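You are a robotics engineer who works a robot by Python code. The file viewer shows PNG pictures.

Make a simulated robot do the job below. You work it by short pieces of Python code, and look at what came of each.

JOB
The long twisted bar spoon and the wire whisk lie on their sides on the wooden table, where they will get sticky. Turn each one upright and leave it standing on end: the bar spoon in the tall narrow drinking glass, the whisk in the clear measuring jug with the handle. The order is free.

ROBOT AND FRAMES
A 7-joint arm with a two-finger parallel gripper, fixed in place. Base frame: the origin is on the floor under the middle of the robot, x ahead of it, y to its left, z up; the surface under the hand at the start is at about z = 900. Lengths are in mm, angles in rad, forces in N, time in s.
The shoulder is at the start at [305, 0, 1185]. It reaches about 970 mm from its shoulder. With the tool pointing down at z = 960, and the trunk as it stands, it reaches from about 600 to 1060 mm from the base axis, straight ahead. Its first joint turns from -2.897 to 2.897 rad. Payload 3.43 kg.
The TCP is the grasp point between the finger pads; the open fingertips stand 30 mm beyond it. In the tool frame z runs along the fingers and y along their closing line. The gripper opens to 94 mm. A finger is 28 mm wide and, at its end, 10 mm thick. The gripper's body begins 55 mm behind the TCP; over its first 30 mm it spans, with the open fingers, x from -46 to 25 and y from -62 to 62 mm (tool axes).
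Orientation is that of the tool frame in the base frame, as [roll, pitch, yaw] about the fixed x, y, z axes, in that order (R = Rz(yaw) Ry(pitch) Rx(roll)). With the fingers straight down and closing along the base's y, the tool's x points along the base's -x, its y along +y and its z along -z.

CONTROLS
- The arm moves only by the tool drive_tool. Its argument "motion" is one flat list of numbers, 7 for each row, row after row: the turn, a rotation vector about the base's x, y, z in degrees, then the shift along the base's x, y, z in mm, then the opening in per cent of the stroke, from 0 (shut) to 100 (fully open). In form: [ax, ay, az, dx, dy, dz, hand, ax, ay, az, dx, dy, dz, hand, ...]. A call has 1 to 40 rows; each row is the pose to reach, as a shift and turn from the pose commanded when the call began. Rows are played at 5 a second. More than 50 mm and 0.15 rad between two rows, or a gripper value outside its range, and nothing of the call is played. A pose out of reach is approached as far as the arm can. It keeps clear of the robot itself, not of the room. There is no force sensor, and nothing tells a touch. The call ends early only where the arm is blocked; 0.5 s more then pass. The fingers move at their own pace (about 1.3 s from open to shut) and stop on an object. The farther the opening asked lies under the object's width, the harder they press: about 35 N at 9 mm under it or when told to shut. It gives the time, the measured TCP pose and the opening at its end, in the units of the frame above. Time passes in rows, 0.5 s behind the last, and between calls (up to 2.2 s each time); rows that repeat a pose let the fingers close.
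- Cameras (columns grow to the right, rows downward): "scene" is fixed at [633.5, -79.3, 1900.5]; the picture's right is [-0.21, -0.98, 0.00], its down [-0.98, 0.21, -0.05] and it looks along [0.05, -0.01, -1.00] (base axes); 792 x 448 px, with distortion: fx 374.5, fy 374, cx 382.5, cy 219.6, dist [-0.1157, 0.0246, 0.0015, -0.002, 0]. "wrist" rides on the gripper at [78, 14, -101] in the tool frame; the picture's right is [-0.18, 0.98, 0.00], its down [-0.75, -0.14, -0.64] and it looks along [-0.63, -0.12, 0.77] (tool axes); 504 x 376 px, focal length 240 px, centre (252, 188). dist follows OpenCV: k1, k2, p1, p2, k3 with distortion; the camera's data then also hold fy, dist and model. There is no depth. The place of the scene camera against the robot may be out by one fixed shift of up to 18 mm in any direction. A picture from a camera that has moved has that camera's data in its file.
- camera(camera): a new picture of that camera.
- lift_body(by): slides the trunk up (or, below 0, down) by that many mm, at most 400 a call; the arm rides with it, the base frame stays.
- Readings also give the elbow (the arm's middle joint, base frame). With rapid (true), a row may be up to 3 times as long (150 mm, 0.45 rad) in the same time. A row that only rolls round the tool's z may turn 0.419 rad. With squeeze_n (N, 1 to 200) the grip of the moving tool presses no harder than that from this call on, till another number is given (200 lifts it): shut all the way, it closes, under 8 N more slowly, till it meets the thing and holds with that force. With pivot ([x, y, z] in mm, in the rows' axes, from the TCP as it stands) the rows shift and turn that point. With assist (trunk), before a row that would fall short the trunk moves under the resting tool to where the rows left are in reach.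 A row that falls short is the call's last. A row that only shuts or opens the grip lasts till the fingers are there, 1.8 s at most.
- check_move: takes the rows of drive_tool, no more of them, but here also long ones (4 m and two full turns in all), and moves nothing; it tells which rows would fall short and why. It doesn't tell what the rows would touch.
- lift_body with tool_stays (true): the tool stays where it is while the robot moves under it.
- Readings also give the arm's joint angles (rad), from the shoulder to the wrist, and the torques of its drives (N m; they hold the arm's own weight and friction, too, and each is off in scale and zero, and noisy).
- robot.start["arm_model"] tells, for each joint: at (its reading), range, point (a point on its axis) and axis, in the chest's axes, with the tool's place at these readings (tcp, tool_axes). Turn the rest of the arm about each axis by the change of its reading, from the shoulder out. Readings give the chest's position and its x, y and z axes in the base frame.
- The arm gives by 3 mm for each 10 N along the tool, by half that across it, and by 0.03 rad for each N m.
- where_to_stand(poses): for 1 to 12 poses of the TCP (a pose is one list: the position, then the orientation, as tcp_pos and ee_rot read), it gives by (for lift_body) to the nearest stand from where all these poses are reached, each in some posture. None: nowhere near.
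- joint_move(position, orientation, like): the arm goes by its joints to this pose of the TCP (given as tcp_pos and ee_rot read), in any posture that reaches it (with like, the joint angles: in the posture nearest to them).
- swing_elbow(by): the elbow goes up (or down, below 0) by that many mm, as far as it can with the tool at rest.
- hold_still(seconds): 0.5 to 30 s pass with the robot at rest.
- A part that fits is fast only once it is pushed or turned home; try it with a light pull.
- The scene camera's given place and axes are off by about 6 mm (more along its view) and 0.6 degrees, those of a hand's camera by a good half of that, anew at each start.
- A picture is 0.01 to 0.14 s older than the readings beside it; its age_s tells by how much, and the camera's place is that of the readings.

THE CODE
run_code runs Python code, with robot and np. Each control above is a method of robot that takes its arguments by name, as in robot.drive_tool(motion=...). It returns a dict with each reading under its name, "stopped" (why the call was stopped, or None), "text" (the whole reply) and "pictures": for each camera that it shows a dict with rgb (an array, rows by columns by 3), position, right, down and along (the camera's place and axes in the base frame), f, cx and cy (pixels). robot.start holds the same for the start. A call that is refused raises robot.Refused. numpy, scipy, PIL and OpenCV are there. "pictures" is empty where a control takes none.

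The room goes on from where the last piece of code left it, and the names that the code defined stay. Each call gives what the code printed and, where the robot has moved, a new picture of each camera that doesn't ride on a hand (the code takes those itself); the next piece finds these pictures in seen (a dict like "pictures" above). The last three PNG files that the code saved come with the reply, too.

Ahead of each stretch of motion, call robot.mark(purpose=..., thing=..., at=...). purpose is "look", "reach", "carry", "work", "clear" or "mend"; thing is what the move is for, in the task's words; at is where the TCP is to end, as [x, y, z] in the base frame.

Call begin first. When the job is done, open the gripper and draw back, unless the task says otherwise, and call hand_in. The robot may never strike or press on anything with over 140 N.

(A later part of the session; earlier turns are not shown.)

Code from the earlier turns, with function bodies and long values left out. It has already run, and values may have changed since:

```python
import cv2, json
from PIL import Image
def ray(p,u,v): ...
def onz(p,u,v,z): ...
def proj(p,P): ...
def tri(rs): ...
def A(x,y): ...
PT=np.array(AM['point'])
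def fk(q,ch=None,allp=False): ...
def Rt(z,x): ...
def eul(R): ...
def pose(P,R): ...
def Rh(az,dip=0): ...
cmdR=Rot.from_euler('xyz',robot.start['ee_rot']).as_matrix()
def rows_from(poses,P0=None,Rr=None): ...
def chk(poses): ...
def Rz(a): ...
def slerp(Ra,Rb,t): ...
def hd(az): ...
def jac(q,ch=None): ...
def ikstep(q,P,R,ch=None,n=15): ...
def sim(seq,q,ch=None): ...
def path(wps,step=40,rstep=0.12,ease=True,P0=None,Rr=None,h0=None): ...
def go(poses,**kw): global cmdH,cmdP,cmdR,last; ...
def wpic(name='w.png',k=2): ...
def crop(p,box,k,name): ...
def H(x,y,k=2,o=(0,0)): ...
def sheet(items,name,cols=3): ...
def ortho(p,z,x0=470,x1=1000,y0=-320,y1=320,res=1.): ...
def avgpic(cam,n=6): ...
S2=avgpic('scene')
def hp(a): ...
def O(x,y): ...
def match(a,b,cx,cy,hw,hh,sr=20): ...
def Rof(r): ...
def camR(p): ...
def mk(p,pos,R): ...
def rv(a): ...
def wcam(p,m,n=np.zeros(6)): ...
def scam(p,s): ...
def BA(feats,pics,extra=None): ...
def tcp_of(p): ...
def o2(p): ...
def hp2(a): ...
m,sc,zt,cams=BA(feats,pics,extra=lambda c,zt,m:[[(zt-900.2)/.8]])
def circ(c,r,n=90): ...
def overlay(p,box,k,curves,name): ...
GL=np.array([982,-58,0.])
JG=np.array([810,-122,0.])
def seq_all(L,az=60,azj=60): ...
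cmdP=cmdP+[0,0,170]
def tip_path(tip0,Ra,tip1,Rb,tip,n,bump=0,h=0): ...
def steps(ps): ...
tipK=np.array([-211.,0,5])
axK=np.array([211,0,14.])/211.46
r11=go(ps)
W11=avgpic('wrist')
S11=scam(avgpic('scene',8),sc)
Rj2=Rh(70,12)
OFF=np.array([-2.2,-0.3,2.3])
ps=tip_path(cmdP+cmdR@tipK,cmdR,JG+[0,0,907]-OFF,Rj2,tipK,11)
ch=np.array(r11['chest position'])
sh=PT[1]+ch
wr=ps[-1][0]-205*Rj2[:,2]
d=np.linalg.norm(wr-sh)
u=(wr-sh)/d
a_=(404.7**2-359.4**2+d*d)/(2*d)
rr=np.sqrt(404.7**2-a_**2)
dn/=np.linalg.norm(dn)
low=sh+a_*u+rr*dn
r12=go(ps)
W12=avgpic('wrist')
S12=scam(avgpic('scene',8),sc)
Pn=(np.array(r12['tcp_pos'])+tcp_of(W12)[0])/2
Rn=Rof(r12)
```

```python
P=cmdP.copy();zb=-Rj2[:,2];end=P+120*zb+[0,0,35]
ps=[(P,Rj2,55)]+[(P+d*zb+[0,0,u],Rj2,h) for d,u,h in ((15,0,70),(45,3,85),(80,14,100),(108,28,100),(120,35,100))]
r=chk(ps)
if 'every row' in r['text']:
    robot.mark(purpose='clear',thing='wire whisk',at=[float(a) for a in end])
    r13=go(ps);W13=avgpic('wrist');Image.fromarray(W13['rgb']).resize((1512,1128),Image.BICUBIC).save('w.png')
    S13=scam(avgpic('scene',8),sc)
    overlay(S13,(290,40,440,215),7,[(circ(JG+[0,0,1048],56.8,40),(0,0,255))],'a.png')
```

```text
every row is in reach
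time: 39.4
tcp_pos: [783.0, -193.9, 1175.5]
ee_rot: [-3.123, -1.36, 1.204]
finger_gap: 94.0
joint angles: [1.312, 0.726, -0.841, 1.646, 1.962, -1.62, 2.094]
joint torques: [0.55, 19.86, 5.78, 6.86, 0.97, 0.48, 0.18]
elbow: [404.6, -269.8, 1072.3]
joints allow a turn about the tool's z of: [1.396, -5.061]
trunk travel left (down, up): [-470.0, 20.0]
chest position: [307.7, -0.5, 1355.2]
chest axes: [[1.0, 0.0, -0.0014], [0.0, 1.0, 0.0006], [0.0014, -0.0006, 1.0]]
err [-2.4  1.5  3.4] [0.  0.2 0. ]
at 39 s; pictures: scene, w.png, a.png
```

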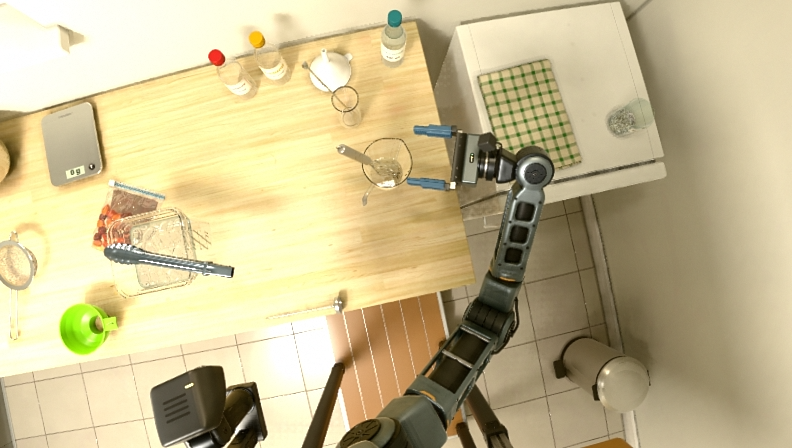

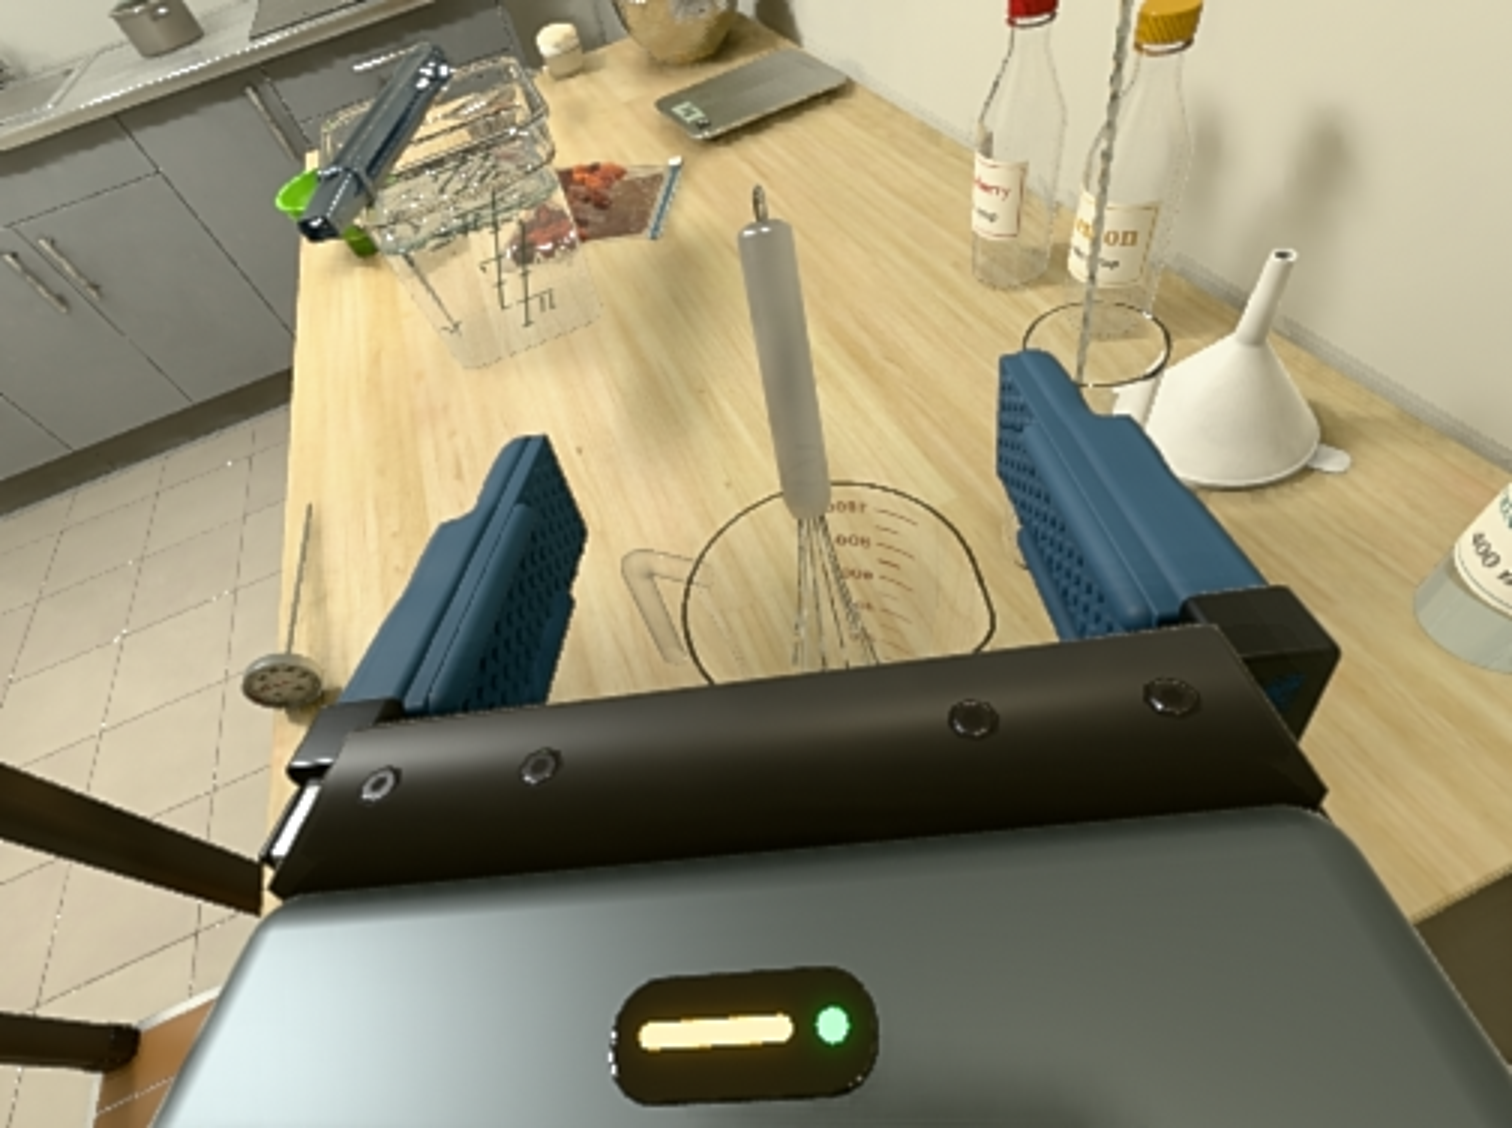

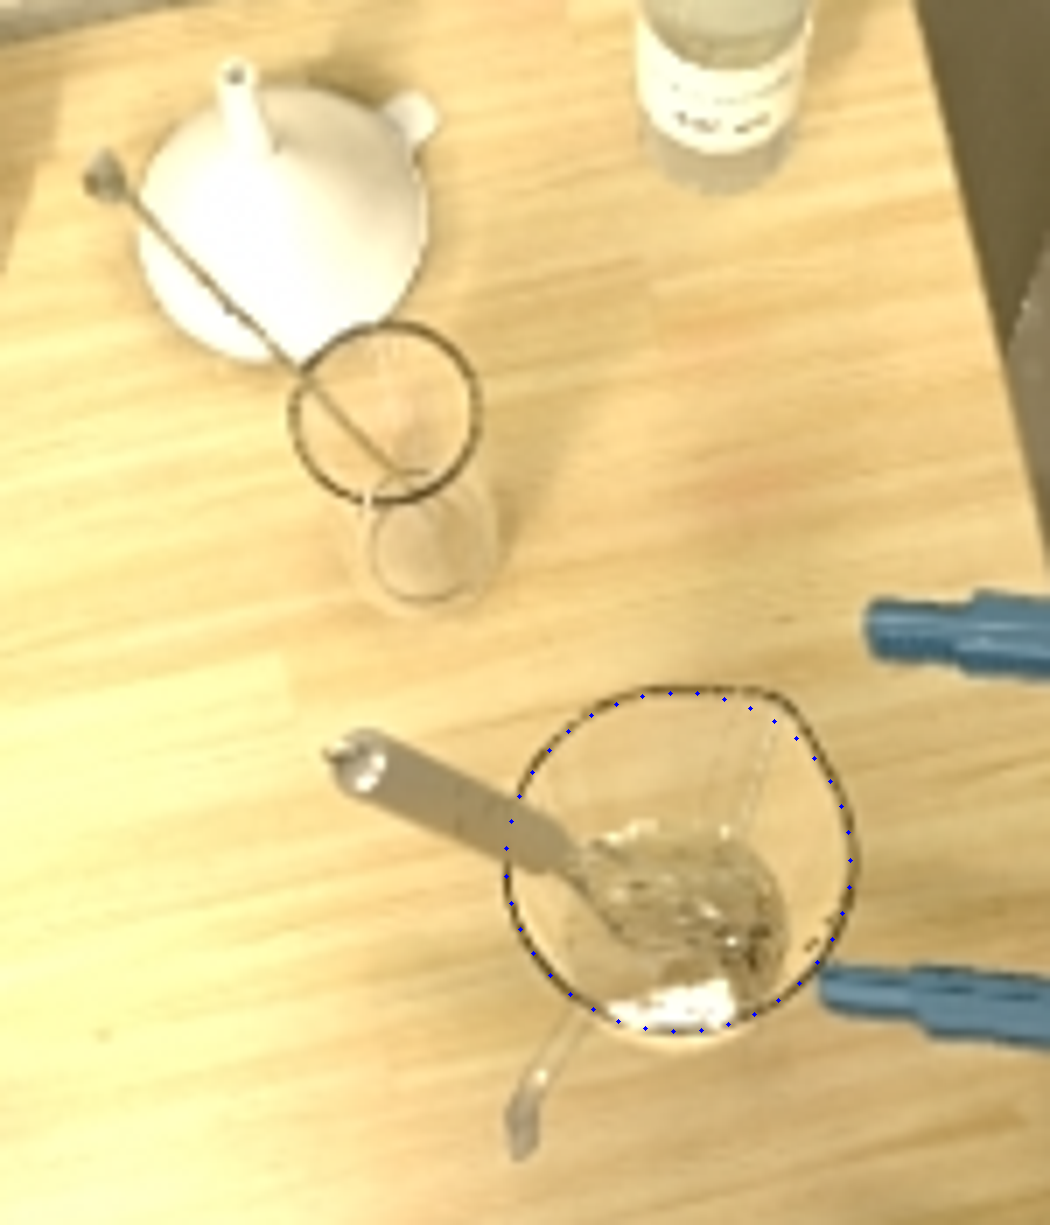

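```python
c13=wcam(W13,m)
top=tri([ray(c13,*H(765,228,3)),ray(S13,*H(358,762,7,(290,40)))]);nk=tri([ray(c13,*H(808,505,3)),ray(S13,*H(558,855,7,(290,40)))])
d=top[0]-nk[0];print(top,nk,'whisk lean',np.degrees(np.arccos(d[2]/np.linalg.norm(d))),'tip',top[0]-274*d/np.linalg.norm(d))
kn=tri([ray(wcam(W11,m),*H(1137,420,3)),ray(S13,*H(105,178,7,(290,40)))]);print('spoon knob',kn,'lean',np.degrees(np.arctan2(np.linalg.norm(kn[0][:2]-GL[:2])-27,kn[0][2]-1045)))
robot.hold_still(seconds=2)
Sf=avgpic('scene',8);Wf=avgpic('wrist')
print('wrist change',np.abs(Wf['rgb'][50:230,220:330].astype(float)-W13['rgb'][50:230,220:330]).mean())
a=np.hstack([S2['rgb'][:380,:480],Sf['rgb'][:380,:480]]);Image.fromarray(a).resize((1920,760),Image.BICUBIC).save('a.png')
```

```text
(array([ 841.3,  -31.7, 1145.1]), [2.3, 2.3]) (array([ 821.4,  -83.7, 1053.7]), [2.5, 2.5]) whisk lean 31.35202068667972 tip [ 790.4 -164.9  911.1]
spoon knob (array([1020.8,    4.1, 1173.5]), [1.9, 1.9]) lean 19.764375088775168
wrist change 7.510690235690236
at 41 s; pictures: scene, a.png
```

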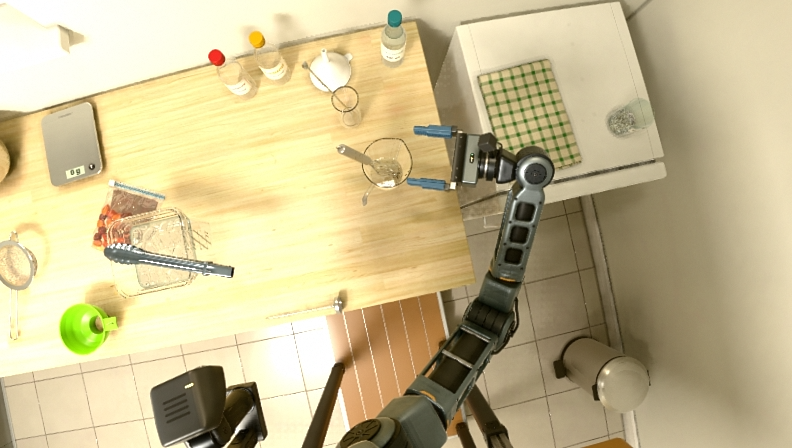

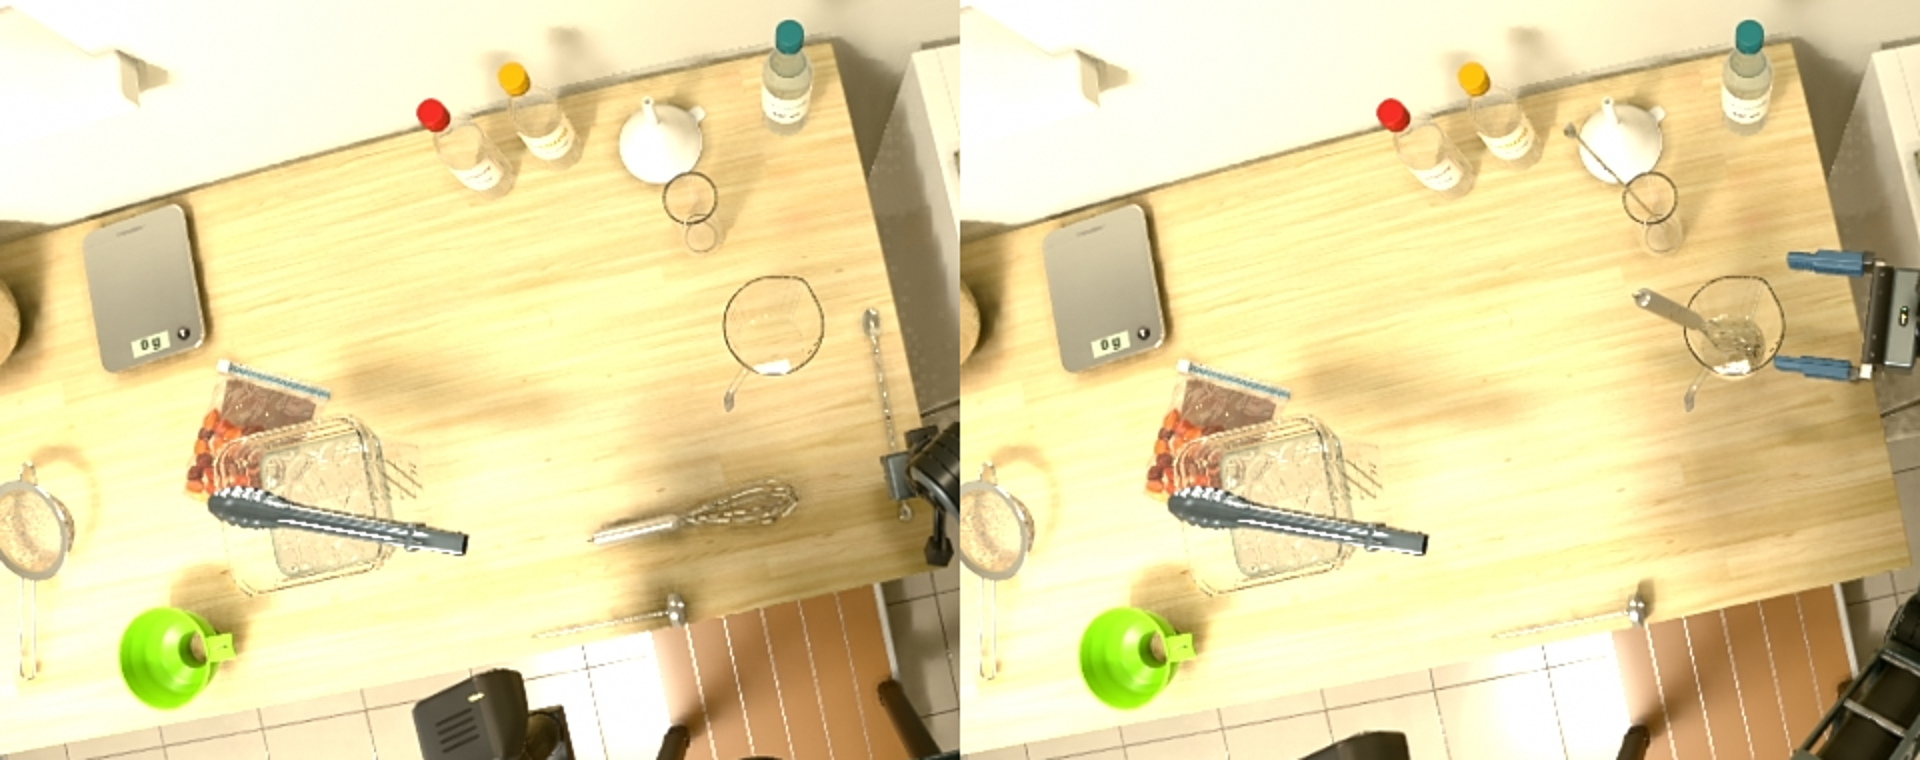

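```python
def sh_(a,b,box):
    f=lambda p:p['rgb'][box[1]:box[3],box[0]:box[2]].astype(np.float32).mean(2)
    A_,B_=f(a),f(b);win=cv2.createHanningWindow(A_.shape[::-1],cv2.CV_32F)
    return np.round(cv2.phaseCorrelate(A_-A_.mean(),B_-B_.mean(),win)[0],2).tolist(),round(float(A_.mean()),1),round(float(B_.mean()),1)
print('whisk',sh_(W13,Wf,(232,52,280,116)),'funnel',sh_(W13,Wf,(390,75,454,171)),'jug',sh_(W13,Wf,(270,150,334,214)))
print('scene whisk',sh_(S13,Sf,(330,136,362,168)),'scene spoon',sh_(S13,Sf,(294,52,326,84)))
sheet([(W13,(190,40,410,240),4),(Wf,(190,40,410,240),4)],'a.png',2)
```

```text
whisk ([0.73, -0.03], 166.8, 160.9) funnel ([0.27, 0.0], 168.6, 162.5) jug ([0.37, -0.18], 158.4, 152.4)
scene whisk ([-0.02, 0.03], 195.0, 195.0) scene spoon ([-0.02, -0.02], 218.3, 218.3)
at 41 s; pictures: a.png
```

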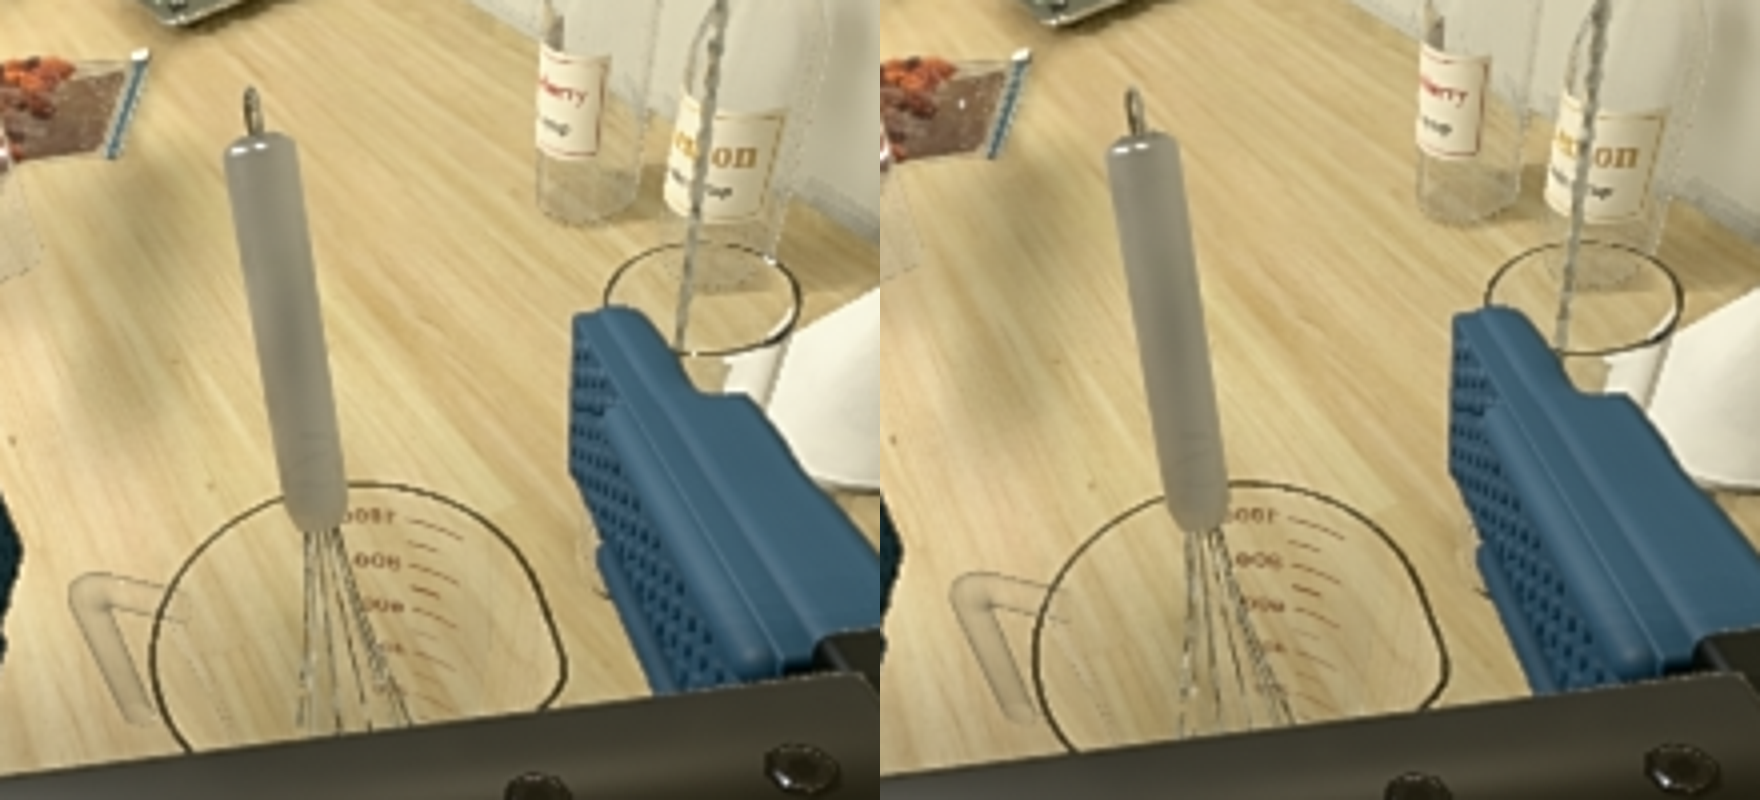

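Request:
hand_in()

```text
Handed in.
```

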